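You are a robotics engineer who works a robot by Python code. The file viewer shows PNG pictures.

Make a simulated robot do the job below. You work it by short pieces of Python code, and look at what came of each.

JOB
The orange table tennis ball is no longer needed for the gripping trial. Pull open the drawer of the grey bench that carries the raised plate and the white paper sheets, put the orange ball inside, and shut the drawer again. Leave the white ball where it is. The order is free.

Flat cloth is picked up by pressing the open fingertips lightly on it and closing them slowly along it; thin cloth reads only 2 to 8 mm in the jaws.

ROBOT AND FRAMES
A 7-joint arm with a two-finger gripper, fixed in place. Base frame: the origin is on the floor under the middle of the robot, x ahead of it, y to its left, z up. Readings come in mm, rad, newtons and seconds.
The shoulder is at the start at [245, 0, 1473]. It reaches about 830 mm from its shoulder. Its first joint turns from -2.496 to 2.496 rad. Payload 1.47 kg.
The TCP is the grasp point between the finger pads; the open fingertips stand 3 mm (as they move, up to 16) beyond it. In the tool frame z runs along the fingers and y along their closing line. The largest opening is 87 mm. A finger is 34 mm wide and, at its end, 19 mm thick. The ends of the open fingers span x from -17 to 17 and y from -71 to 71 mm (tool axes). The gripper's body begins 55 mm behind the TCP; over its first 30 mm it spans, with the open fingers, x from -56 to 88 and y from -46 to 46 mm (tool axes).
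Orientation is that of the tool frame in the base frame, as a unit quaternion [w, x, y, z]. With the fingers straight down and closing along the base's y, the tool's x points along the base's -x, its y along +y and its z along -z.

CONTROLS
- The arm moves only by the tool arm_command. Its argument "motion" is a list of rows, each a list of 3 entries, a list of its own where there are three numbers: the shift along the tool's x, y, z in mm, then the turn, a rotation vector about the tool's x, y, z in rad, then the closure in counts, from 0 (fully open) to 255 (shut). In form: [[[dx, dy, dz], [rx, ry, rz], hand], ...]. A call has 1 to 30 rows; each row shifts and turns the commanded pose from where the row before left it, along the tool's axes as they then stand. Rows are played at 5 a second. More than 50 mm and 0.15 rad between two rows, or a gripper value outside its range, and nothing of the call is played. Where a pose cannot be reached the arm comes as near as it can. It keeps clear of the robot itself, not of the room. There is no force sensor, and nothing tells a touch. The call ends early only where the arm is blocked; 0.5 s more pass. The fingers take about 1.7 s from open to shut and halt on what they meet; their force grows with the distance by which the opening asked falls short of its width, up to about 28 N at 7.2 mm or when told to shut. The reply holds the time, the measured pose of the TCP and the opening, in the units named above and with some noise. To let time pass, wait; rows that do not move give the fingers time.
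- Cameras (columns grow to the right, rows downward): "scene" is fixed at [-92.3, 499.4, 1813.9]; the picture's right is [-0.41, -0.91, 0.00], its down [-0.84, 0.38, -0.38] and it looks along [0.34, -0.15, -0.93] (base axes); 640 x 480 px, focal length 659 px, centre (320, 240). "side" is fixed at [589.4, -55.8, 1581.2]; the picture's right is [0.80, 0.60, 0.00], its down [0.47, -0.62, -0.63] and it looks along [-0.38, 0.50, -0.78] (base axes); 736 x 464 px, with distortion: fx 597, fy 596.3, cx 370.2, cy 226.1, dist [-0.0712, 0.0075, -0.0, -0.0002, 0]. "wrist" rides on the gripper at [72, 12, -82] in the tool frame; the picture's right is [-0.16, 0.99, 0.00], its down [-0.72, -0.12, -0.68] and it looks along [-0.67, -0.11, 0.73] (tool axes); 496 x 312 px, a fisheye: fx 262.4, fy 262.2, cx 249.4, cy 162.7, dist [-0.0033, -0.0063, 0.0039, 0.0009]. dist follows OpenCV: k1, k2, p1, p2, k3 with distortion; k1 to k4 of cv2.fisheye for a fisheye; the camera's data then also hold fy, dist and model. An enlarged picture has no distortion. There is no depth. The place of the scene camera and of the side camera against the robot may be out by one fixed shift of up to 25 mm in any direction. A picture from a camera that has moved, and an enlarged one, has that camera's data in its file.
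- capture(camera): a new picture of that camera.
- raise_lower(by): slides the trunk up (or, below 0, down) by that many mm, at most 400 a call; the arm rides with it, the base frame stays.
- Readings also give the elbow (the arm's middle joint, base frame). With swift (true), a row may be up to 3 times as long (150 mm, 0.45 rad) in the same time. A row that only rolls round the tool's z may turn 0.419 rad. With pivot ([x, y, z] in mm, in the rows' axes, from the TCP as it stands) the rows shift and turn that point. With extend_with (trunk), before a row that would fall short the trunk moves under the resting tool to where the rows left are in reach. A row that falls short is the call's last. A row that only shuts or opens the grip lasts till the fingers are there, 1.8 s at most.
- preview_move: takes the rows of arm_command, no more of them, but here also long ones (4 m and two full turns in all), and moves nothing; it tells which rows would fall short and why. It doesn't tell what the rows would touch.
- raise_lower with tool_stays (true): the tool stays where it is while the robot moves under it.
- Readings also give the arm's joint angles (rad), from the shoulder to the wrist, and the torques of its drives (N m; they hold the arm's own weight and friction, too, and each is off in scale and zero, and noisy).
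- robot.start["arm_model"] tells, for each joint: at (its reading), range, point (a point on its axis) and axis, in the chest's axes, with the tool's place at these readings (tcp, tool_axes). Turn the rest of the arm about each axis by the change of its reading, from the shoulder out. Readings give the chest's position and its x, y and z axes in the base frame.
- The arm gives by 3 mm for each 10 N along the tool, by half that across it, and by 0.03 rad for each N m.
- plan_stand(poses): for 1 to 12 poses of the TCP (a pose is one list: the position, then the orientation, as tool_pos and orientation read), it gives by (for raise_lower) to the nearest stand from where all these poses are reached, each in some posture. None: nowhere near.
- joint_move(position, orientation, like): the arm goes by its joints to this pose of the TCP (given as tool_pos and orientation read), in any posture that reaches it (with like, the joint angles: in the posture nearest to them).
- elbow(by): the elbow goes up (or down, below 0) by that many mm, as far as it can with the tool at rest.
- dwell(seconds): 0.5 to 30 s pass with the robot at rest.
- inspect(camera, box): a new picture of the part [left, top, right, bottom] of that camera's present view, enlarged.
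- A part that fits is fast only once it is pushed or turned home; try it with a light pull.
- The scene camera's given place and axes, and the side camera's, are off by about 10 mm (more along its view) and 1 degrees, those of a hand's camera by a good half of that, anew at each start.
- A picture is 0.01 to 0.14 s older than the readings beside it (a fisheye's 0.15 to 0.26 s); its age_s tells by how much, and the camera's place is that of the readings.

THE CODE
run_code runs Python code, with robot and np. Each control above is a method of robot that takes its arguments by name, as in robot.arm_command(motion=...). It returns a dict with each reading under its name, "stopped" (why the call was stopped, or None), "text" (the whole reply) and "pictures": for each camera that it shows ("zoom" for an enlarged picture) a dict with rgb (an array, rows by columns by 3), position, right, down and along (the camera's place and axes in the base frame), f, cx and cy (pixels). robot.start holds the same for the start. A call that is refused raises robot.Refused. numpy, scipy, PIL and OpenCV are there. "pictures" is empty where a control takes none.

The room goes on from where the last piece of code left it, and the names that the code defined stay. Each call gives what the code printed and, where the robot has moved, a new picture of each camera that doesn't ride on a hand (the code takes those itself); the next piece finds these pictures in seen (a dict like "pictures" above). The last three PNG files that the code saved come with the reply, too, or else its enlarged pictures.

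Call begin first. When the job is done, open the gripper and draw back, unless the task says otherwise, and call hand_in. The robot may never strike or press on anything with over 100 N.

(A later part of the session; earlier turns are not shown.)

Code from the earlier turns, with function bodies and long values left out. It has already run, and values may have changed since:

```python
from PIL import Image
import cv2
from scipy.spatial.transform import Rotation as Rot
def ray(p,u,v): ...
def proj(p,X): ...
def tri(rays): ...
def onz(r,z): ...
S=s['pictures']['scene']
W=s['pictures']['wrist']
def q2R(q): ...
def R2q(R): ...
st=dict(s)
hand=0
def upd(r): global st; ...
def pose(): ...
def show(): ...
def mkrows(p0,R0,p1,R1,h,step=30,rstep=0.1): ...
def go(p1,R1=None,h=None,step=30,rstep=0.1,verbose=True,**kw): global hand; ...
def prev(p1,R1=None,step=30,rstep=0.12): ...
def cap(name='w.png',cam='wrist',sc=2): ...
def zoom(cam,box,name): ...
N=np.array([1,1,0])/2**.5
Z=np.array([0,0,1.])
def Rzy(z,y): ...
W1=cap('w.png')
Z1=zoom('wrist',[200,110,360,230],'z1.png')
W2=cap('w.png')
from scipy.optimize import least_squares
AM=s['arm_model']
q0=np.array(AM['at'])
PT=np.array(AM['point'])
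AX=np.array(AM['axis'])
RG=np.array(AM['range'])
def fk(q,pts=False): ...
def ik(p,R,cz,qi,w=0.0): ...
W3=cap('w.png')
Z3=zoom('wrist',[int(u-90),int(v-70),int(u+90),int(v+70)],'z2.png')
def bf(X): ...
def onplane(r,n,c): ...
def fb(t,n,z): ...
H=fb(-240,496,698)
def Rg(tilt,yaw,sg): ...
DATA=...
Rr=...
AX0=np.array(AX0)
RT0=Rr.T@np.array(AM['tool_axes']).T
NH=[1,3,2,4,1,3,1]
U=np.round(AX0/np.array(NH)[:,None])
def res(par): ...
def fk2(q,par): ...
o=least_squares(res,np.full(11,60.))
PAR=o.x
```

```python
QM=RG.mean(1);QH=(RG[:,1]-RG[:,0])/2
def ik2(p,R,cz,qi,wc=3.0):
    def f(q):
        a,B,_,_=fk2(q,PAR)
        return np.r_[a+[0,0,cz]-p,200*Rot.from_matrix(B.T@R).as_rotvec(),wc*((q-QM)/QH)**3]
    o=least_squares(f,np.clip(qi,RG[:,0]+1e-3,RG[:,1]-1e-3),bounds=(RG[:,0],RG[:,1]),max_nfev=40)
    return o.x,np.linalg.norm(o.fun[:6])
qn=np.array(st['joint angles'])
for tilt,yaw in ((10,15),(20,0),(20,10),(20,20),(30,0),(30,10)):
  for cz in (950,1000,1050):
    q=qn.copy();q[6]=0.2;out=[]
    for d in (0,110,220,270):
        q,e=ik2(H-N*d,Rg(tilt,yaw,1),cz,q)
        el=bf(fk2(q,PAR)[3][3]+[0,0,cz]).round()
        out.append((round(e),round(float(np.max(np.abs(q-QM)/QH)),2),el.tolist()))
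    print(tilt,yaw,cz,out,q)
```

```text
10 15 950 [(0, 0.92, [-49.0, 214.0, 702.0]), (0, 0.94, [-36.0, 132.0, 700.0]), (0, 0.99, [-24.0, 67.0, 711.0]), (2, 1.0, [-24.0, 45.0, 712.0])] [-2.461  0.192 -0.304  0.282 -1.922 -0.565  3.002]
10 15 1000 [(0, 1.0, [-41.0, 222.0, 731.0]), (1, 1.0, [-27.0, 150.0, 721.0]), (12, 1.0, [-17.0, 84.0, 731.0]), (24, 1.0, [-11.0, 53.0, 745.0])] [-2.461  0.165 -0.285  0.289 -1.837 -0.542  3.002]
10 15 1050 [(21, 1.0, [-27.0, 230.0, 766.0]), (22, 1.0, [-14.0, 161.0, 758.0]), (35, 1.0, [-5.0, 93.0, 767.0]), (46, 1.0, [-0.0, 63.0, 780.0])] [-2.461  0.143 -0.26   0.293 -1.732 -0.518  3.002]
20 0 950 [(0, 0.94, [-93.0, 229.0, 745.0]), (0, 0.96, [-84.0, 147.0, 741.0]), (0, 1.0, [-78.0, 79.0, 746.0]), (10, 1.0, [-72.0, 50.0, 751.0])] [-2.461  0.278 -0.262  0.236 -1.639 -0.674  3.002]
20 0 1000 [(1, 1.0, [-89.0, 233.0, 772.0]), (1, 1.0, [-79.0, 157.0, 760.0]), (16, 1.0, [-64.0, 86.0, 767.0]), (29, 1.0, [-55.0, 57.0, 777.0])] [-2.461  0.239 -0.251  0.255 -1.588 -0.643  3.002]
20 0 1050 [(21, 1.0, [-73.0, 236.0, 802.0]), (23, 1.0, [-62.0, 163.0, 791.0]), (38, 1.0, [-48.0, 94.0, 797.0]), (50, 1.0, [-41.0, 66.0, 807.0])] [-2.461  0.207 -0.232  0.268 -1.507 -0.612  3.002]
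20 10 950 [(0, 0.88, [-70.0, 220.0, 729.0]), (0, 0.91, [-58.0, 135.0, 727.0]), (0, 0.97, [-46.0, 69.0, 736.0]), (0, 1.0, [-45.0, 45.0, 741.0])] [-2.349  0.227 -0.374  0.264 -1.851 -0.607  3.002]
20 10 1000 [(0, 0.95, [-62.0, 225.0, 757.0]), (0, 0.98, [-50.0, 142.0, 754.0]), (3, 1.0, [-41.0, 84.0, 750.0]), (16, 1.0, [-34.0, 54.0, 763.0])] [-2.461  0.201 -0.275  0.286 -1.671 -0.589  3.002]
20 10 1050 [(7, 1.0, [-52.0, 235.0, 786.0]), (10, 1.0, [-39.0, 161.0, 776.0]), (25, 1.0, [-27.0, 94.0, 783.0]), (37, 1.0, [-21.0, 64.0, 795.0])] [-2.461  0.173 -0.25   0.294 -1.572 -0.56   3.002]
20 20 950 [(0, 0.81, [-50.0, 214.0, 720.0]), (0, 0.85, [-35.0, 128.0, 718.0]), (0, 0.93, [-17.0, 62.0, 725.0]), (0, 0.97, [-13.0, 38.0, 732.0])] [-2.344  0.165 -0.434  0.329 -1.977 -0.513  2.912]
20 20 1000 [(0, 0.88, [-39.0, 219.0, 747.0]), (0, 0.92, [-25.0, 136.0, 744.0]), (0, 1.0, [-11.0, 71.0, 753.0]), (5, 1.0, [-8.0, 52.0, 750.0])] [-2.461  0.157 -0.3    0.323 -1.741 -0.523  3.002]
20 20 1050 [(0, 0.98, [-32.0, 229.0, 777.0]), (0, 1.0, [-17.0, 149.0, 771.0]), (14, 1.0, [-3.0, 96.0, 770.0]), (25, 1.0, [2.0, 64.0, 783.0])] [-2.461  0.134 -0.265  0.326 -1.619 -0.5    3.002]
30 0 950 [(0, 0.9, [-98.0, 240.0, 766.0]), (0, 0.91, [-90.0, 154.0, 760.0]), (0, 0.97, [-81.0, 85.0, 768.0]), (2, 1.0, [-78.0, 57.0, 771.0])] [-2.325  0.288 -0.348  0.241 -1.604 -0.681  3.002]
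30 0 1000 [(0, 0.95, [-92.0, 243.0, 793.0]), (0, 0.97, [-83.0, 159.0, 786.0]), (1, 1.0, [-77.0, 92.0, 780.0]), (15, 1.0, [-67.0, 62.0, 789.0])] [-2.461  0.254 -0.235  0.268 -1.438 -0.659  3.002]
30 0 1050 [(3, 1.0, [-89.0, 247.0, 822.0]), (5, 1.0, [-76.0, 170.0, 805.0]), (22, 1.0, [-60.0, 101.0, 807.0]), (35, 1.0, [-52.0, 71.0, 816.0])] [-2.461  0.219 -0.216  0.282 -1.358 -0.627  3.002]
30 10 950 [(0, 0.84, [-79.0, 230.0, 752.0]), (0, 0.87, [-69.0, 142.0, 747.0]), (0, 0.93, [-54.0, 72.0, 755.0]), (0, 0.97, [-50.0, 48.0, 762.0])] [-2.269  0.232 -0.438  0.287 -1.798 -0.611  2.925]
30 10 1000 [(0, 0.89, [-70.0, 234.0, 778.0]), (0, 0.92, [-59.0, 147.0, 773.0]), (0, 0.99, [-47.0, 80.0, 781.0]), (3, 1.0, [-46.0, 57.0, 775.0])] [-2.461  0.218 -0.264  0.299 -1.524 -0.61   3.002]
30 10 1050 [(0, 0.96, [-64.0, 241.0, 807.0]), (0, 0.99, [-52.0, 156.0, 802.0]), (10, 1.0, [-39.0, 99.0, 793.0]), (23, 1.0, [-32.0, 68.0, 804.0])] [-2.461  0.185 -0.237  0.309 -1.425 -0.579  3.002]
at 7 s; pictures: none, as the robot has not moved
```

```python
for tilt,yaw in ((10,10),(15,10),(15,15),(20,5),(20,10),(25,10)):
  for cz in (900,930,960):
    q=qn.copy();q[6]=-0.2;out=[]
    for d in (0,110,220,270):
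        q,e=ik2(H-N*d,Rg(tilt,yaw,-1),cz,q)
        el=bf(fk2(q,PAR)[3][3]+[0,0,cz]).round()
        out.append((round(e),round(float(np.max(np.abs(q-QM)/QH)),2),el.tolist()))
    print(tilt,yaw,cz,out,q)
for yaw in range(-180,180,45):
    y=Rot.from_euler('z',yaw,degrees=True).apply(N)
    for tl in (0,15):
        z=-Z*np.cos(np.radians(tl))+np.array([0.4,0.92,0])*np.sin(np.radians(tl))
        R=Rzy(z,y)
        print(yaw,tl,robot.plan_stand(poses=[[452,481,815]+R2q(R),[452,481,880]+R2q(R)])['text'],end=' | ')
```

```text
10 10 900 [(0, 0.71, [-71.0, 211.0, 685.0]), (0, 0.81, [-59.0, 127.0, 683.0]), (0, 0.89, [-46.0, 63.0, 694.0]), (0, 0.92, [-45.0, 41.0, 703.0])] [-2.256  0.231 -0.451  0.235 -2.118 -0.608 -0.172]
10 10 930 [(0, 0.7, [-65.0, 212.0, 702.0]), (0, 0.8, [-53.0, 130.0, 700.0]), (0, 0.88, [-42.0, 68.0, 711.0]), (0, 0.9, [-43.0, 46.0, 721.0])] [-2.221  0.223 -0.446  0.208 -2.086 -0.611 -0.054]
10 10 960 [(0, 0.69, [-60.0, 215.0, 720.0]), (0, 0.79, [-48.0, 134.0, 718.0]), (0, 0.86, [-40.0, 74.0, 730.0]), (0, 0.91, [-43.0, 52.0, 741.0])] [-2.187  0.222 -0.436  0.174 -2.037 -0.618  0.075]
15 10 900 [(0, 0.7, [-76.0, 213.0, 696.0]), (0, 0.81, [-63.0, 128.0, 693.0]), (0, 0.9, [-49.0, 62.0, 703.0]), (0, 0.92, [-47.0, 40.0, 712.0])] [-2.263  0.237 -0.459  0.254 -2.06  -0.609 -0.22 ]
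15 10 930 [(0, 0.7, [-69.0, 214.0, 711.0]), (0, 0.8, [-57.0, 130.0, 709.0]), (0, 0.88, [-44.0, 66.0, 720.0]), (0, 0.91, [-44.0, 44.0, 729.0])] [-2.229  0.224 -0.456  0.231 -2.034 -0.607 -0.108]
15 10 960 [(0, 0.69, [-64.0, 216.0, 729.0]), (0, 0.79, [-52.0, 134.0, 726.0]), (0, 0.86, [-42.0, 72.0, 738.0]), (0, 0.89, [-43.0, 50.0, 748.0])] [-2.192  0.219 -0.449  0.2   -1.997 -0.609  0.014]
15 15 900 [(0, 0.7, [-66.0, 210.0, 690.0]), (0, 0.83, [-52.0, 124.0, 688.0]), (0, 0.91, [-35.0, 57.0, 697.0]), (0, 0.94, [-31.0, 34.0, 705.0])] [-2.305  0.206 -0.466  0.297 -2.105 -0.558 -0.279]
15 15 930 [(0, 0.7, [-59.0, 211.0, 705.0]), (0, 0.81, [-45.0, 126.0, 704.0]), (0, 0.9, [-29.0, 61.0, 714.0]), (0, 0.92, [-27.0, 39.0, 722.0])] [-2.266  0.191 -0.463  0.274 -2.093 -0.556 -0.168]
15 15 960 [(0, 0.69, [-53.0, 213.0, 722.0]), (0, 0.8, [-39.0, 129.0, 720.0]), (0, 0.88, [-25.0, 66.0, 731.0]), (0, 0.9, [-25.0, 45.0, 740.0])] [-2.22   0.181 -0.459  0.245 -2.077 -0.556 -0.05 ]
20 5 900 [(0, 0.7, [-90.0, 221.0, 714.0]), (0, 0.8, [-80.0, 135.0, 710.0]), (0, 0.89, [-67.0, 69.0, 720.0]), (0, 0.97, [-66.0, 46.0, 729.0])] [-2.242  0.277 -0.45   0.23  -1.921 -0.66  -0.203]
20 5 930 [(0, 0.69, [-84.0, 222.0, 730.0]), (0, 0.79, [-74.0, 138.0, 726.0]), (0, 0.88, [-63.0, 73.0, 736.0]), (0, 0.96, [-63.0, 50.0, 746.0])] [-2.214  0.264 -0.448  0.21  -1.886 -0.654 -0.094]
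20 5 960 [(0, 0.68, [-79.0, 224.0, 747.0]), (0, 0.78, [-68.0, 141.0, 743.0]), (0, 0.87, [-60.0, 78.0, 754.0]), (0, 0.96, [-62.0, 56.0, 765.0])] [-2.183  0.258 -0.442  0.183 -1.837 -0.65   0.027]
20 10 900 [(0, 0.7, [-80.0, 217.0, 707.0]), (0, 0.81, [-69.0, 130.0, 704.0]), (0, 0.9, [-53.0, 63.0, 713.0]), (0, 0.92, [-50.0, 40.0, 721.0])] [-2.268  0.244 -0.465  0.271 -1.999 -0.613 -0.266]
20 10 930 [(0, 0.69, [-74.0, 217.0, 722.0]), (0, 0.8, [-62.0, 132.0, 719.0]), (0, 0.88, [-48.0, 66.0, 729.0]), (0, 0.91, [-46.0, 44.0, 737.0])] [-2.236  0.228 -0.463  0.251 -1.977 -0.607 -0.161]
20 10 960 [(0, 0.68, [-68.0, 219.0, 738.0]), (0, 0.79, [-56.0, 135.0, 736.0]), (0, 0.87, [-44.0, 71.0, 746.0]), (0, 0.89, [-44.0, 49.0, 755.0])] [-2.198  0.218 -0.459  0.225 -1.947 -0.603 -0.046]
25 10 900 [(0, 0.69, [-85.0, 223.0, 719.0]), (0, 0.81, [-74.0, 133.0, 715.0]), (0, 0.9, [-58.0, 64.0, 723.0]), (0, 0.92, [-54.0, 41.0, 730.0])] [-2.269  0.252 -0.47   0.286 -1.937 -0.621 -0.311]
25 10 930 [(0, 0.69, [-78.0, 222.0, 733.0]), (0, 0.8, [-67.0, 135.0, 729.0]), (0, 0.88, [-52.0, 67.0, 738.0]), (0, 0.91, [-49.0, 44.0, 746.0])] [-2.24   0.234 -0.469  0.27  -1.916 -0.611 -0.212]
25 10 960 [(0, 0.68, [-72.0, 223.0, 748.0]), (0, 0.79, [-61.0, 137.0, 745.0]), (0, 0.87, [-47.0, 72.0, 754.0]), (0, 0.9, [-45.0, 49.0, 763.0])] [-2.204  0.22  -0.466  0.248 -1.89  -0.602 -0.105]
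-180 0 by: None | -180 15 by: -200.0 | -135 0 by: None | -135 15 by: -200.0 | -90 0 by: None | -90 15 by: -200.0 | -45 0 by: None | -45 15 by: -200.0 | 0 0 by: None | 0 15 by: -200.0 | 45 0 by: None | 45 15 by: -200.0 | 90 0 by: None | 90 15 by: -200.0 | 135 0 by: None | 135 15 by: -200.0 |
at 7 s; pictures: scene, side
```

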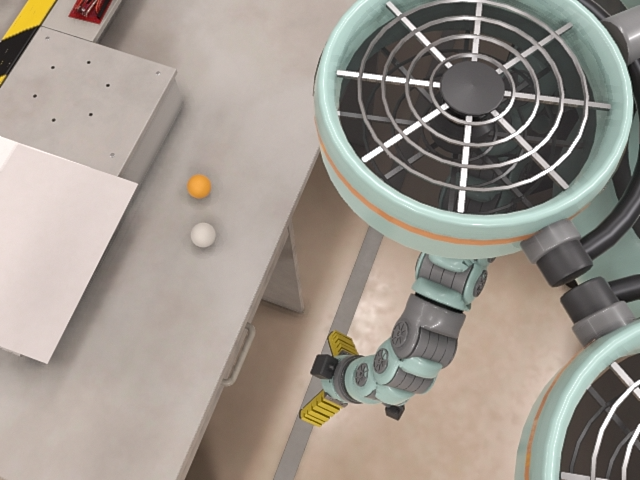

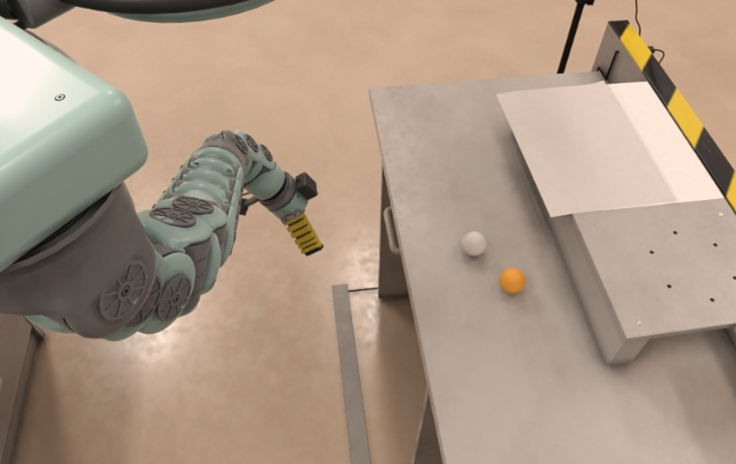

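```python
RG_=Rg(15,10,-1)
tgt=H-N*130+Z*255
r=prev(tgt,RG_)
if 'every row' in r['text']:
    go(tgt,RG_,step=25,rstep=0.08)
```

```text
every row is in reach
pos [ 88.7 428.1 951.1] x [ 0.811 -0.583 -0.045] y [-0.185 -0.184 -0.965] z [ 0.555  0.791 -0.257] grip 86.8 
 q [-2.154, 0.171, -0.248, 0.305, -1.707, -0.475, -0.206] tau [0.15, 9.52, -0.82, 2.78, -1.69, 0.13, 0.0] elbow [57.1, 125.7, 980.6] chest [1.6, -0.1, 1238.0] t 12.7
at 13 s; pictures: scene, side
```

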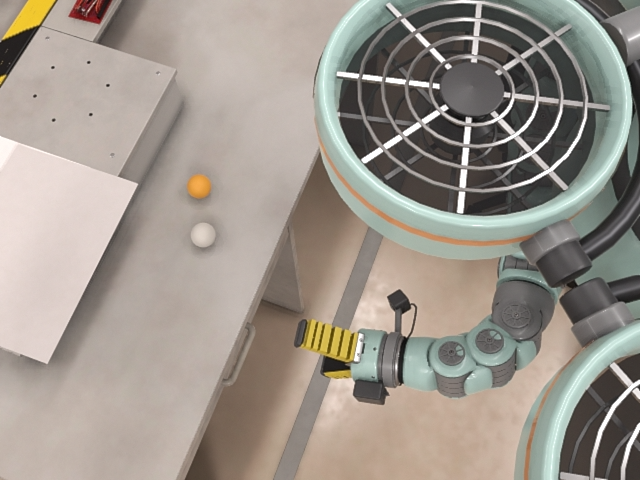

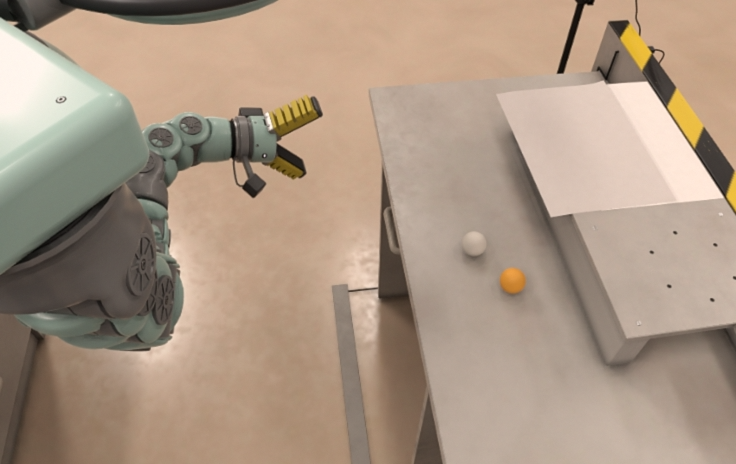

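```python
W4=cap('w4.png')
r=upd(robot.raise_lower(by=-150)); show()
W5=cap('w5.png')
u,v=proj(W5,H)[0];print(u,v)
r=upd(robot.raise_lower(by=-103)); show()
W6=cap('w6.png')
u,v=proj(W6,H)[0];print(u,v)
```

```text
pos [ 90.8 428.8 803.8] x [ 0.811 -0.583 -0.048] y [-0.187 -0.182 -0.965] z [ 0.554  0.792 -0.256] grip 86.8 
 q [-2.169, 0.173, -0.234, 0.307, -1.684, -0.476, -0.202] tau [0.39, 8.93, -0.78, 2.63, -1.6, 0.15, 0.02] elbow [60.4, 124.7, 837.5] chest [0.1, 0.3, 1089.4] t 15.1
320.34064223435655 13.77883392080841
pos [ 89.6 428.1 699.9] x [ 0.811 -0.583 -0.048] y [-0.187 -0.182 -0.965] z [ 0.554  0.792 -0.256] grip 86.8 
 q [-2.173, 0.173, -0.232, 0.307, -1.682, -0.476, -0.204] tau [0.37, 8.97, -0.71, 2.74, -1.63, 0.23, 0.02] elbow [58.6, 125.1, 733.2] chest [0.5, 0.1, 985.8] t 16.9
203.9454919385381 39.580901317245406
at 17 s; pictures: scene, side, w4.png, w5.png, w6.png
```

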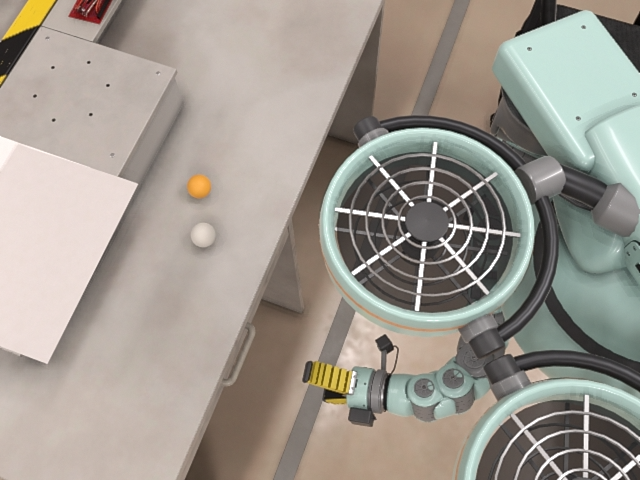

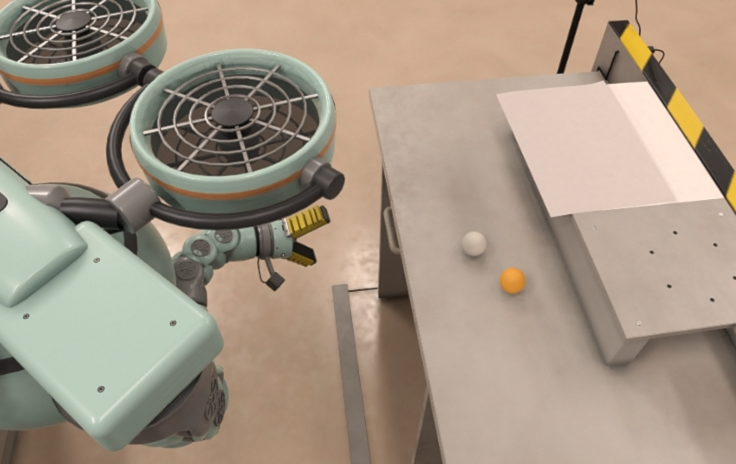

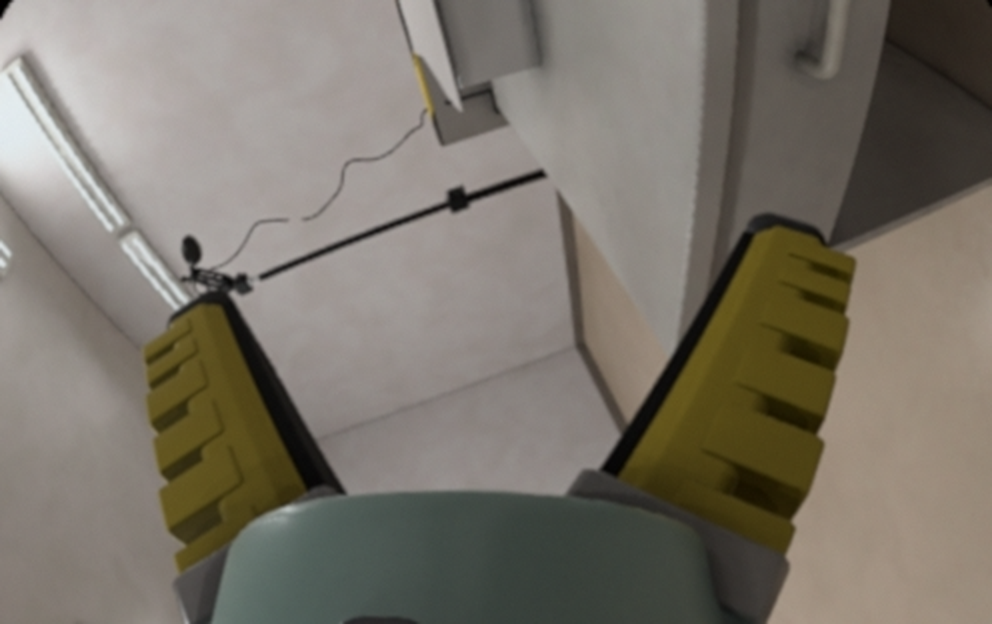

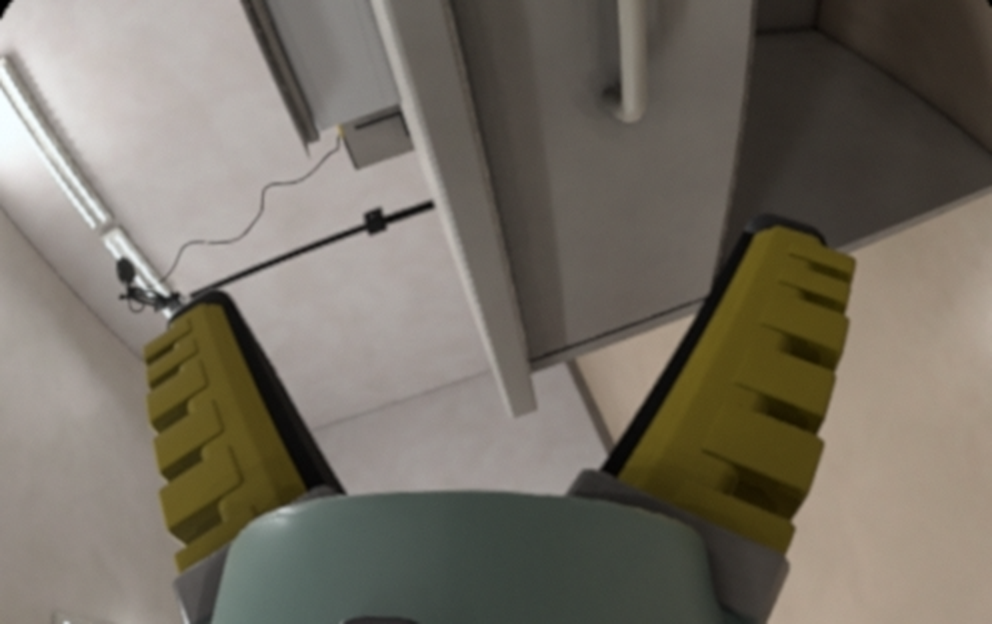

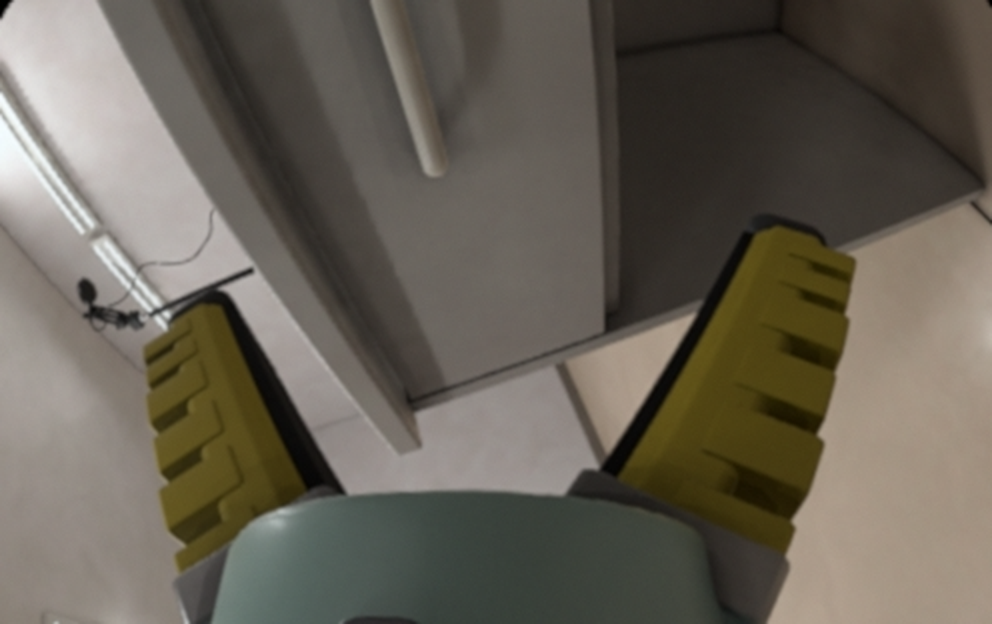

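```python
h2=lambda u,v:(u/2-.25,v/2-.25)
OBS={
'footL':[(Z1,(139,260)),(Z3,(123,274))],
'footR':[(Z1,(332,239)),(Z3,(360,245)),(W4,h2(806,60)),(W5,h2(613,97))],
'lowR':[(W2,h2(884,351)),(W3,h2(884,152)),(W6,h2(604,331))],
'topR':[(W3,h2(957,383)),(W5,h2(531,361)),(W6,h2(409,400))],
'lowL':[(W1,h2(288,308)),(W3,h2(175,245))],
'ctop':[(W1,h2(955,365)),(W5,h2(514,417)),(W6,h2(399,454))],
'cbot':[(W1,h2(945,349)),(W5,h2(537,410)),(W6,h2(421,447))],
'floorR':[(W1,h2(669,72)),(W2,h2(686,95)),(W6,h2(984,188))],
'floorBack':[(W2,h2(675,310)),(W3,h2(648,51)),(W6,h2(780,32)),(W5,h2(817,28))],
'floorBackL':[(W2,h2(431,336)),(W3,h2(385,88))],
'floorM':[(W,h2(504,66)),(W1,h2(383,111)),(W2,h2(360,140))],
'floorL':[(W,h2(374,243)),(W1,h2(161,174)),(W2,h2(123,208)),(W3,h2(41,29))],
'barL':[(Z1,(150,225)),(Z3,(135,252))],'barR':[(Z1,(315,206)),(Z3,(345,225))],
}
def adj(p,c):
    B=np.stack([p['right'],p['down'],p['along']],1)
    q=dict(p);q['position']=np.array(p['position'])+B@c[:3];B2=B@Rot.from_rotvec(c[3:6]).as_matrix()
    q['right'],q['down'],q['along']=B2.T;return q
keys=list(OBS)
X0=np.array([tri([ray(p,*uv) for p,uv in OBS[k]])[0] for k in keys])
def bres(x):
    c=x[:6];X=x[6:].reshape(-1,3);o=list(c[:3]/4)+list(c[3:]/0.008)
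    for k,Xk in zip(keys,X):
        for p,uv in OBS[k]:
            o+=list((proj(adj(p,c),Xk)[0]-uv)*262/p['f']/0.8)
        if k.startswith('floor'): o.append(Xk[2]/2)
    return np.array(o)
o=least_squares(bres,np.r_[np.zeros(6),X0.ravel()]);CW=o.x[:6];print(CW,np.degrees(CW[3:]),np.sqrt(np.mean(o.fun**2)))
for k,a,b in zip(keys,X0,o.x[6:].reshape(-1,3)): print(k,bf(a).round(1),bf(b).round(1))
```

```text
[ 0.179  1.396 -7.127 -0.005 -0.002  0.003] [-0.262 -0.108  0.167] 0.8120741912589585
footL [-189.5  518.4  699.6] [-187.5  521.4  701.3]
footR [-291.7  529.7  696.3] [-291.4  528.7  697.4]
lowR [-498.4  523.6  603.3] [-506.1  527.1  603.3]
topR [-503.9  528.8  770.4] [-506.2  526.1  773.9]
lowL [ 14.8 516.9 612.2] [ 21.9 519.1 611.4]
ctop [-536.1  501.1  796.1] [-540.2  500.   800. ]
cbot [-540.   503.2  776.9] [-544.4  502.3  780.4]
floorR [-517.2  532.5   -0.8] [-517.9  532.9   -0.1]
floorBack [-503.4 1004.3   13.2] [-510.9 1017.6    0.2]
floorBackL [-59.  753.1 271.3] [  38.7 1016.1    0. ]
floorM [ 35.3 525.8  17.3] [ 43.4 532.2   0.2]
floorL [568.6 519.4  44.7] [616.  531.5   0.6]
barL [-199.3  495.5  698.5] [-197.8  498.3  699.9]
barR [-281.7  497.5  696.7] [-282.5  500.7  698.2]
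at 17 s; pictures: none, as the robot has not moved
```

```python
H=fb(-240,499,699)
RG_=Rg(10,10,-1)
r=upd(robot.raise_lower(by=-25))
go(H-N*110,RG_,h=110,step=15,rstep=0.05)
r=prev(H-N*275,RG_)
go(H-N*50,RG_,step=15)
W7=cap('w.png')
def draw(p,pts,name,sc=2,lines=()):
    im=cv2.resize(p['rgb'],None,fx=sc,fy=sc,interpolation=cv2.INTER_CUBIC)
    for u,v in proj(p,pts): cv2.circle(im,(int((u+.5)*sc),int((v+.5)*sc)),2,(255,0,0),-1)
    Image.fromarray(im).save(name)
p,R=pose()
draw(adj(W7,CW),[fb(t,499,699) for t in range(-285,-190,10)]+[p],'w.png')
Zs=zoom('side',[320,170,440,290],'z1.png')
Zc=zoom('scene',[200,310,340,415],'z2.png')
```

```text
pos [105.9 446.3 700.1] x [ 0.817 -0.576 -0.033] y [-0.129 -0.126 -0.984] z [ 0.563  0.807 -0.177] grip 51.0 
 q [-2.169, 0.175, -0.195, 0.318, -1.679, -0.459, -0.258] tau [0.26, 8.88, -0.57, 2.56, -1.63, 0.17, -0.03] elbow [68.2, 138.0, 706.0] chest [-0.2, 0.6, 961.6] t 18.9
would fall short: row 6 (row 6: the arm would meet the robot's body; short by 17.0 mm and 0.0 rad; no clear posture reaches the last pose from here; it does with the tool turned by [0.035, 0.035, 0.262] rad about the base axes; with extend_with the robot looks for a place from which the rows are in reach)
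pos [146.1 487.5 698.1] x [ 0.814 -0.58  -0.03 ] y [-0.124 -0.123 -0.985] z [ 0.567  0.805 -0.172] grip 51.0 
 q [-2.037, 0.185, -0.164, 0.304, -1.59, -0.417, -0.265] tau [0.1, 9.68, -0.46, 3.21, -1.58, 0.26, -0.13] elbow [91.9, 171.1, 706.1] chest [-0.3, 0.6, 961.6] t 20.2
at 20 s; pictures: scene, side, w.png, z1.png, z2.png
```

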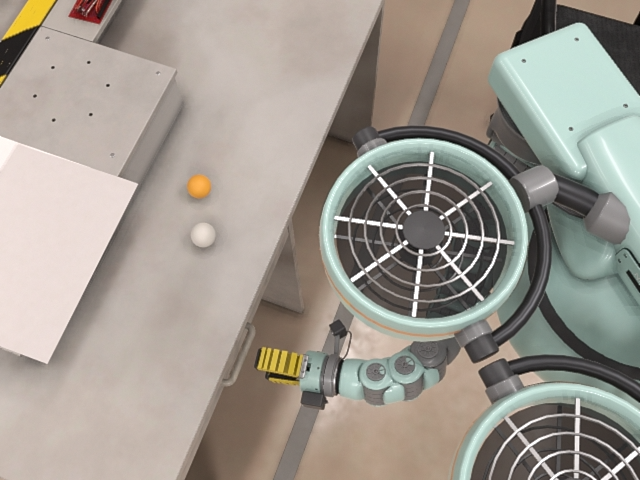

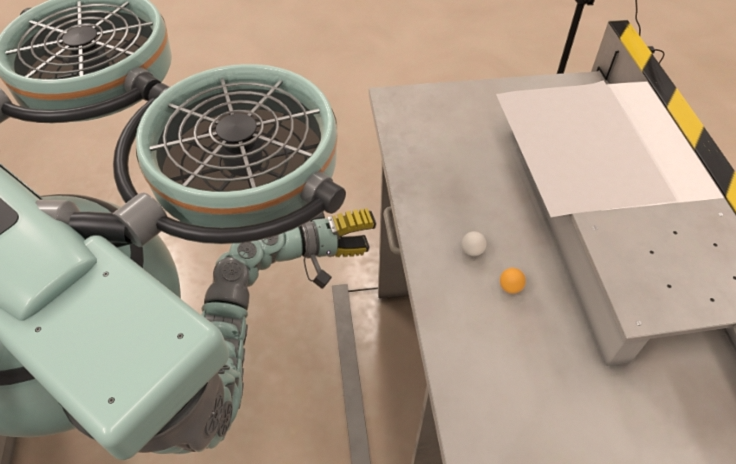

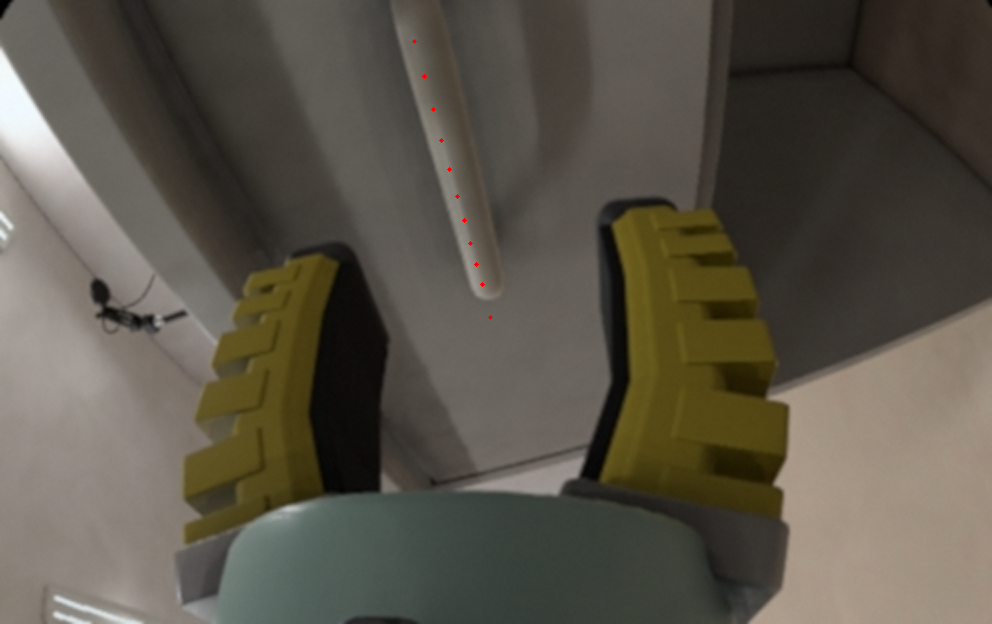

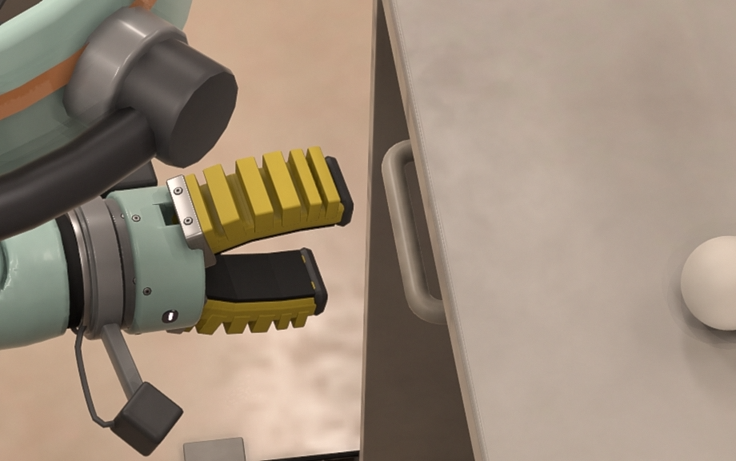

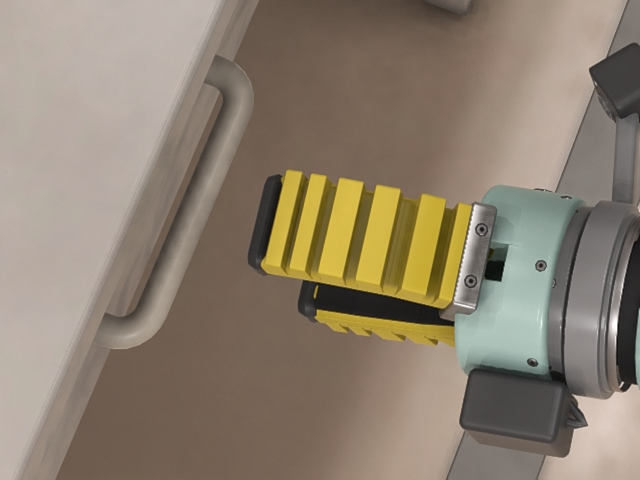

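```python
p,R=pose()
tips=[p+R@np.array([x,y,14]) for x in(-17,0,17) for y in (-25.5,25.5)]
bar=[fb(t,499,699) for t in range(-285,-190,10)]
draw(Zs,tips+bar,'z1.png',sc=1);draw(Zc,tips+bar,'z2.png',sc=1);draw(adj(W7,CW),tips+bar,'w.png')
```

```text
at 20 s; pictures: z1.png, z2.png, w.png
```

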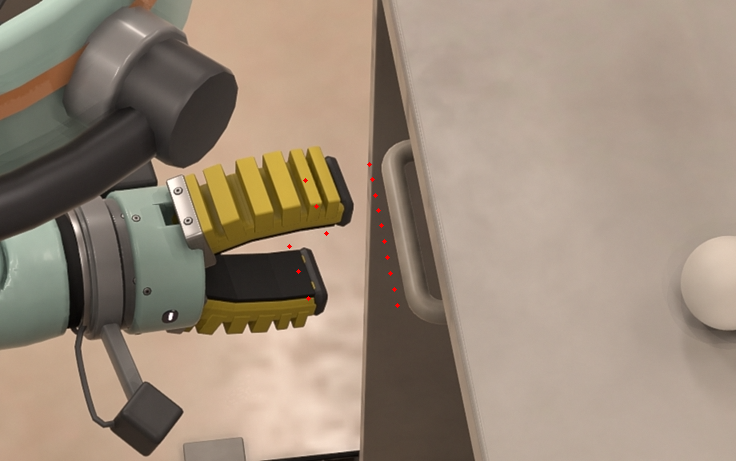

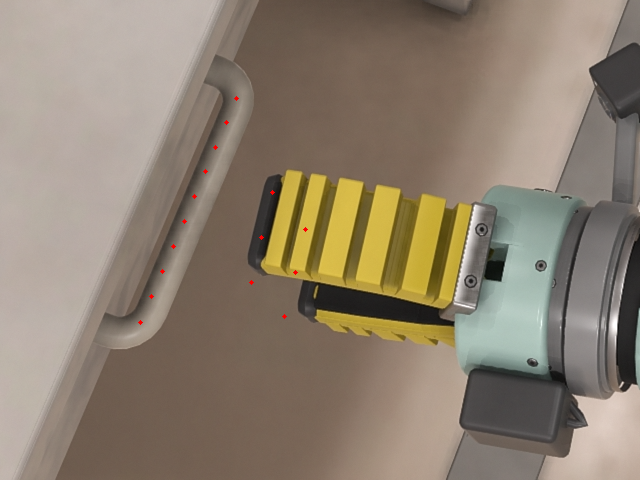

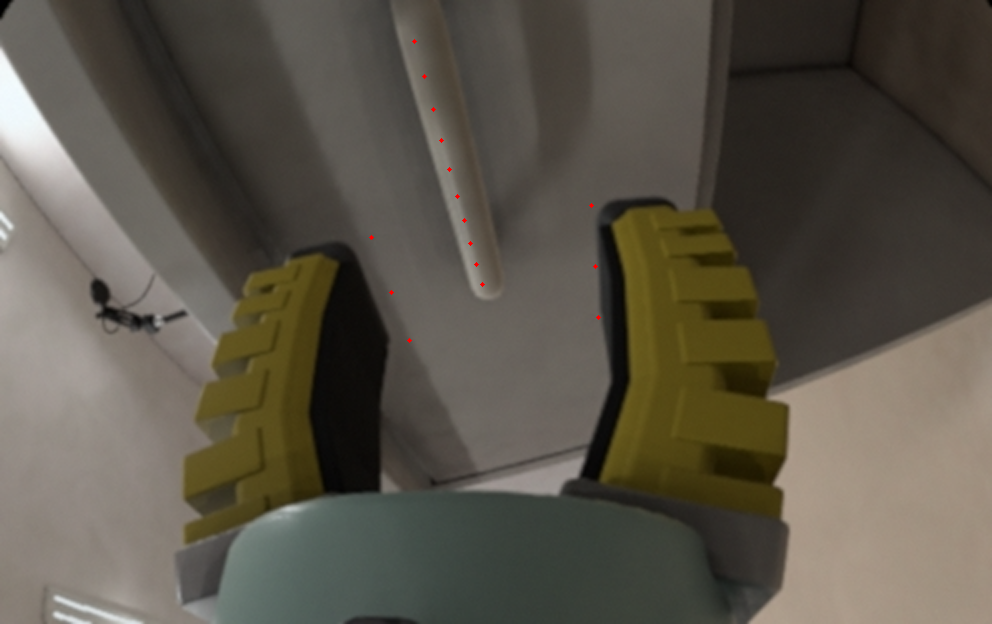

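```python
go(H-N*20,RG_,step=8)
go(H-N*3,RG_,step=5)
print(bf(pose()[0]))
W8=cap('w.png')
Zs=zoom('side',[320,170,440,290],'z1.png')
Zc=zoom('scene',[200,310,340,415],'z2.png')
```

```text
pos [170.3 507.  698.3] x [ 0.815 -0.579 -0.026] y [-0.121 -0.126 -0.985] z [ 0.567  0.805 -0.172] grip 51.0 
 q [-1.969, 0.194, -0.15, 0.298, -1.543, -0.394, -0.281] tau [0.41, 9.58, -0.47, 3.07, -1.47, 0.21, -0.11] elbow [106.2, 187.9, 708.3] chest [-0.2, 0.7, 961.6] t 21.4
pos [180.8 520.4 699.8] x [ 0.818 -0.574 -0.033] y [-0.128 -0.125 -0.984] z [ 0.56   0.809 -0.176] grip 51.0 
 q [-1.929, 0.201, -0.143, 0.291, -1.513, -0.379, -0.283] tau [0.68, 9.98, -0.47, 3.25, -1.44, 0.21, -0.09] elbow [113.7, 195.8, 711.4] chest [-0.3, 0.5, 961.6] t 22.7
[-240.133  495.823  699.8  ]
at 23 s; pictures: scene, side, w.png, z1.png, z2.png
```

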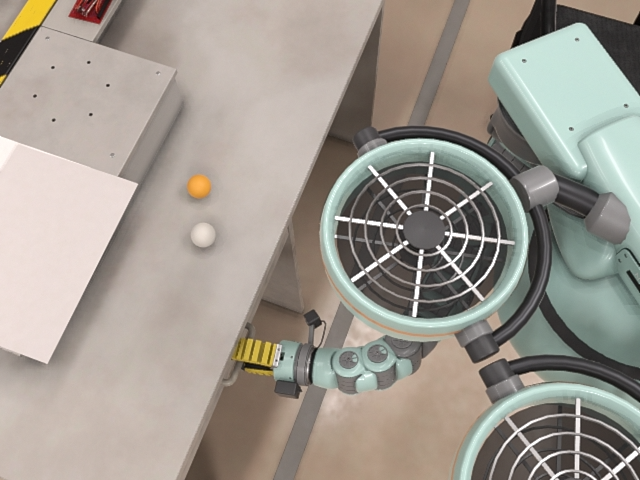

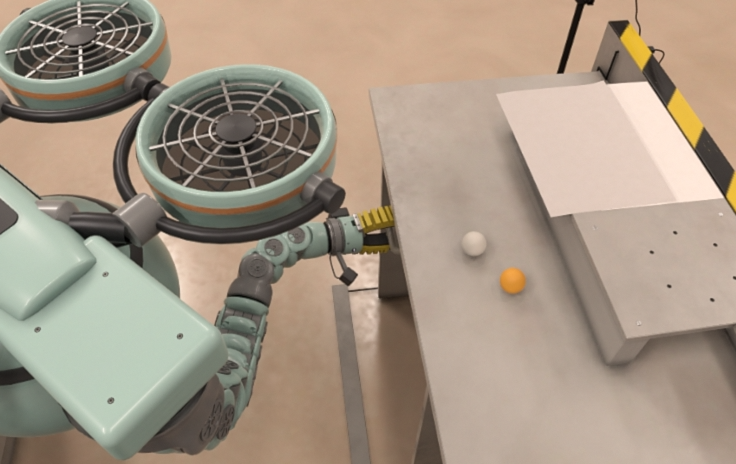

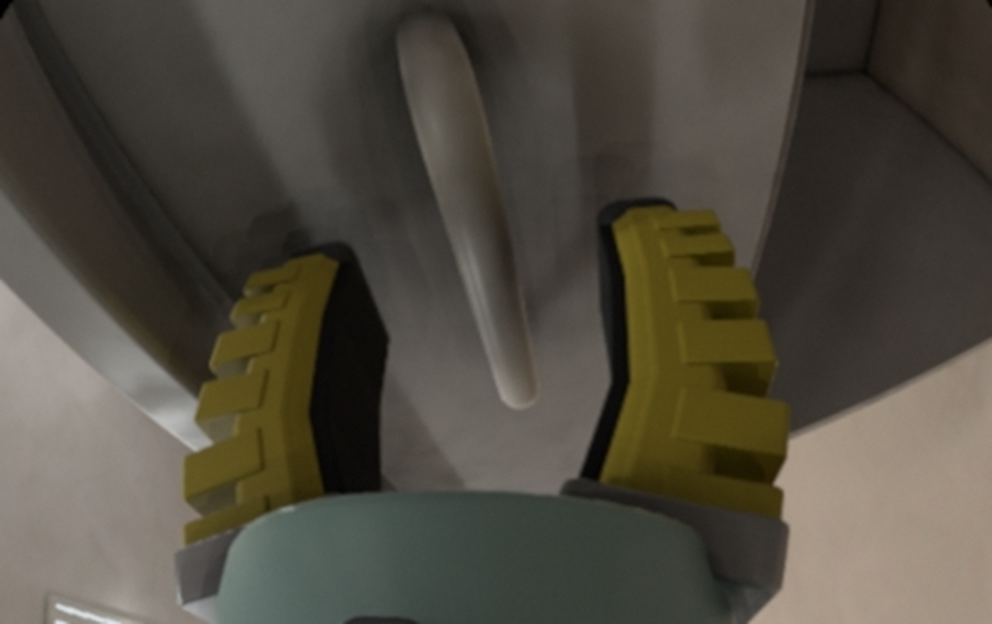

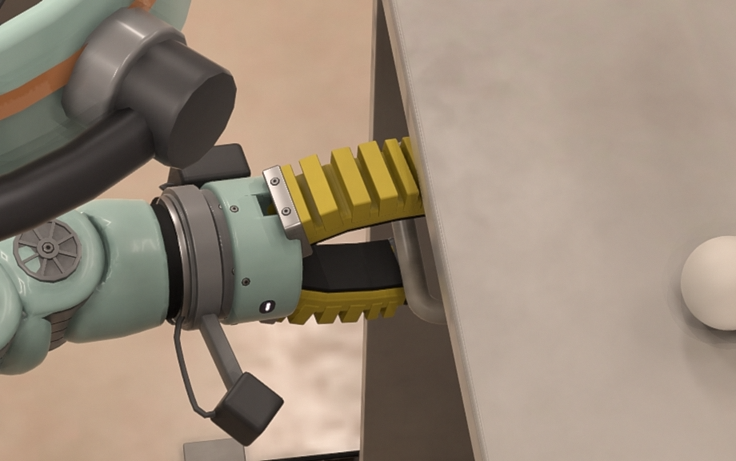

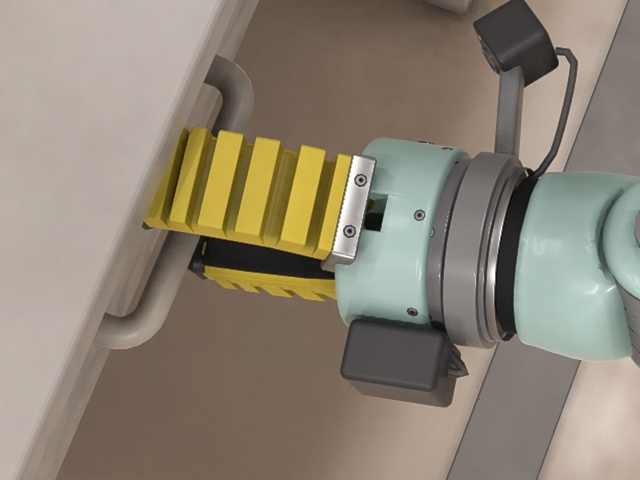

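```python
def grip(h,n=1):
    global hand
    hand=h
    r=upd(robot.arm_command(motion=[[[0,0,0],[0,0,0],int(h)]]*n)); show(); return r
def rel(d,step=10,verbose=True):
    # shift the commanded pose by base-frame vector d with no turn
    p,R=pose(); d=np.array(d,float); n=max(1,int(np.ceil(np.linalg.norm(d)/step)))
    rows=[[(R.T@d/n).tolist(),[0,0,0],int(hand)]]*n
    for i in range(0,n,30):
        r=upd(robot.arm_command(motion=rows[i:i+30]))
        if r['stopped']: print('STOPPED',r['text']); break
    if verbose: show(); print('  bench',bf(pose()[0]))
    return r
grip(190);grip(255,2)
W9=cap('w0.png')
rel(-N*25,step=4)
W10=cap('w.png')
Zc=zoom('scene',[200,310,340,415],'z2.png')
```

```text
pos [180.8 520.3 699.8] x [ 0.818 -0.574 -0.033] y [-0.128 -0.125 -0.984] z [ 0.56   0.809 -0.176] grip 24.0 
 q [-1.929, 0.201, -0.143, 0.291, -1.513, -0.379, -0.283] tau [0.41, 10.02, -0.12, 3.16, -1.46, 0.22, -0.04] elbow [113.7, 195.8, 711.4] chest [-0.3, 0.5, 961.6] t 23.6
pos [180.3 516.9 697.6] x [ 0.819 -0.573 -0.037] y [-0.133 -0.127 -0.983] z [ 0.558  0.81  -0.18 ] grip 1.2 
 q [-1.93, 0.199, -0.145, 0.291, -1.511, -0.379, -0.281] tau [1.18, 18.13, 2.4, 9.68, -2.7, 1.25, -0.11] elbow [113.7, 195.8, 711.4] chest [-0.1, -1.5, 962.2] t 24.8
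pos [165.5 503.8 697.4] x [ 0.818 -0.574 -0.039] y [-0.133 -0.122 -0.984] z [ 0.56   0.809 -0.176] grip 0.3 
 q [-1.977, 0.19, -0.155, 0.3, -1.546, -0.394, -0.276] tau [-1.44, 20.82, -0.55, 11.08, -3.1, 3.34, -0.03] elbow [107.2, 183.3, 707.7] chest [0.3, -0.4, 961.5] t 26.5
  bench [-239.214  473.267  697.4  ]
at 27 s; pictures: scene, side, w0.png, w.png, z2.png
```

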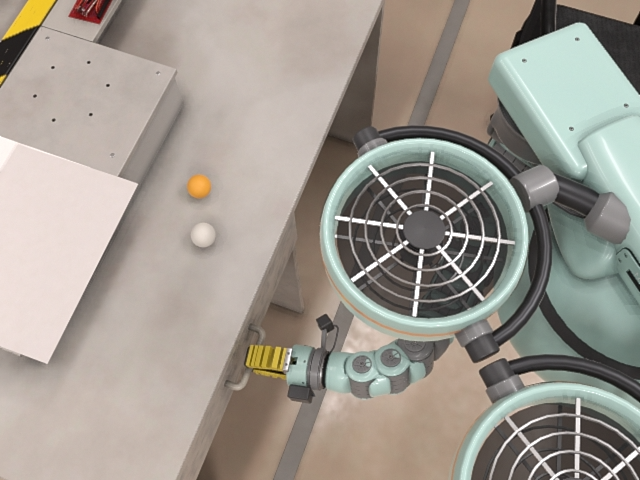

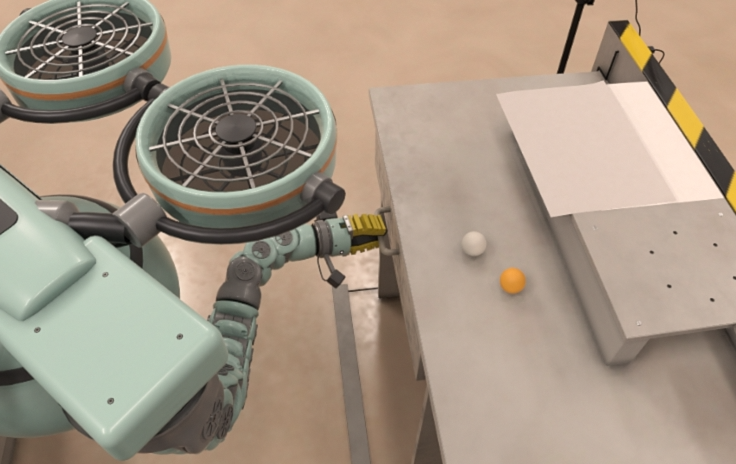

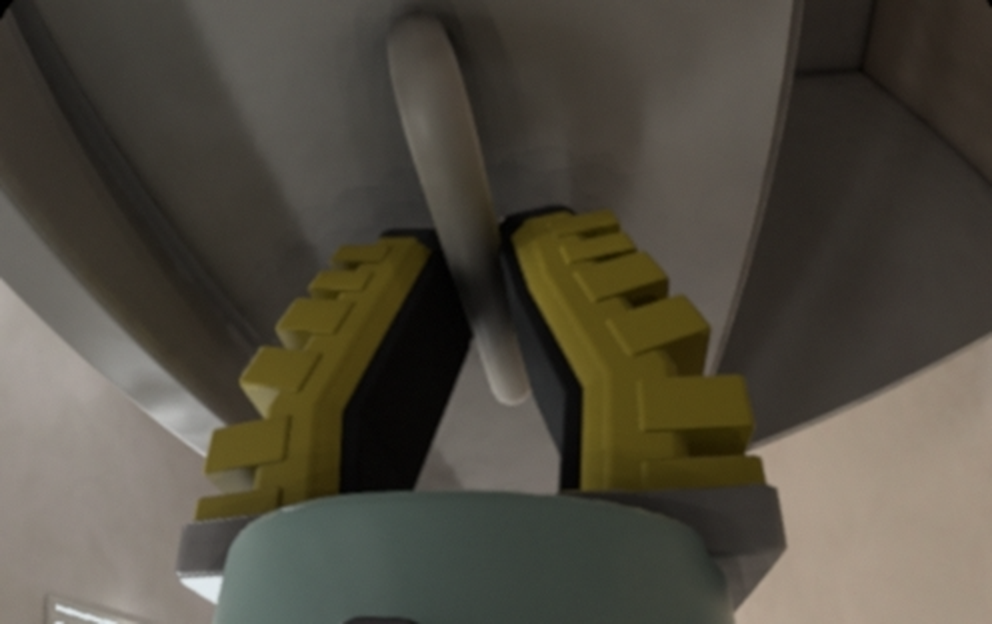

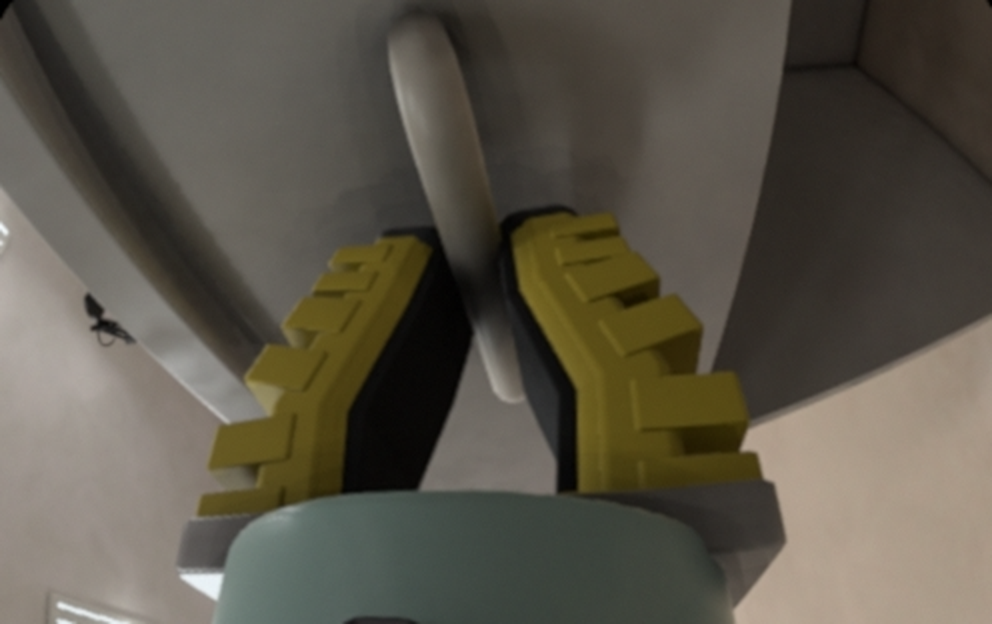

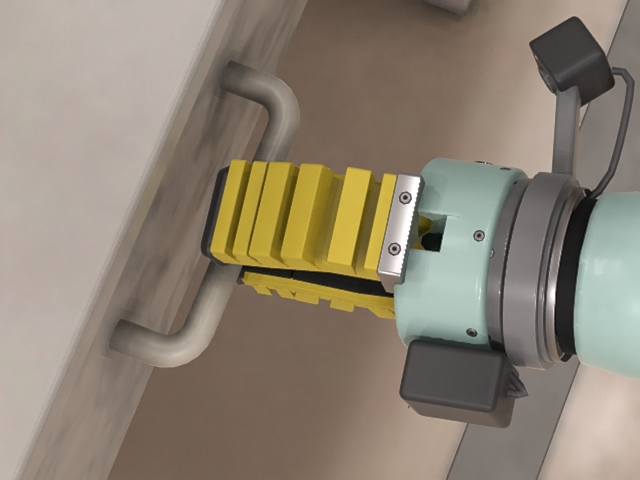

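```python
rel(-N*30-Z*2,step=6)
rel(-N*50,step=8)
W11=cap('w.png')
```

```text
pos [145.4 482.6 697.5] x [ 0.817 -0.575 -0.035] y [-0.128 -0.122 -0.984] z [ 0.561  0.809 -0.174] grip 0.3 
 q [-2.047, 0.18, -0.168, 0.311, -1.597, -0.417, -0.269] tau [-0.88, 16.43, -0.56, 7.6, -2.88, 1.46, -0.16] elbow [89.8, 166.4, 704.3] chest [1.0, -0.7, 960.9] t 28.2
  bench [-238.436  444.063  697.5  ]
pos [109.5 447.6 697.4] x [ 0.818 -0.574 -0.034] y [-0.127 -0.123 -0.984] z [ 0.561  0.81  -0.173] grip 0.3 
 q [-2.164, 0.171, -0.19, 0.318, -1.676, -0.456, -0.246] tau [-1.26, 14.4, -1.16, 5.58, -2.65, 1.42, -0.08] elbow [69.8, 136.8, 705.7] chest [0.8, -0.7, 960.9] t 29.9
  bench [-239.073  393.929  697.4  ]
at 30 s; pictures: scene, side, w.png
```

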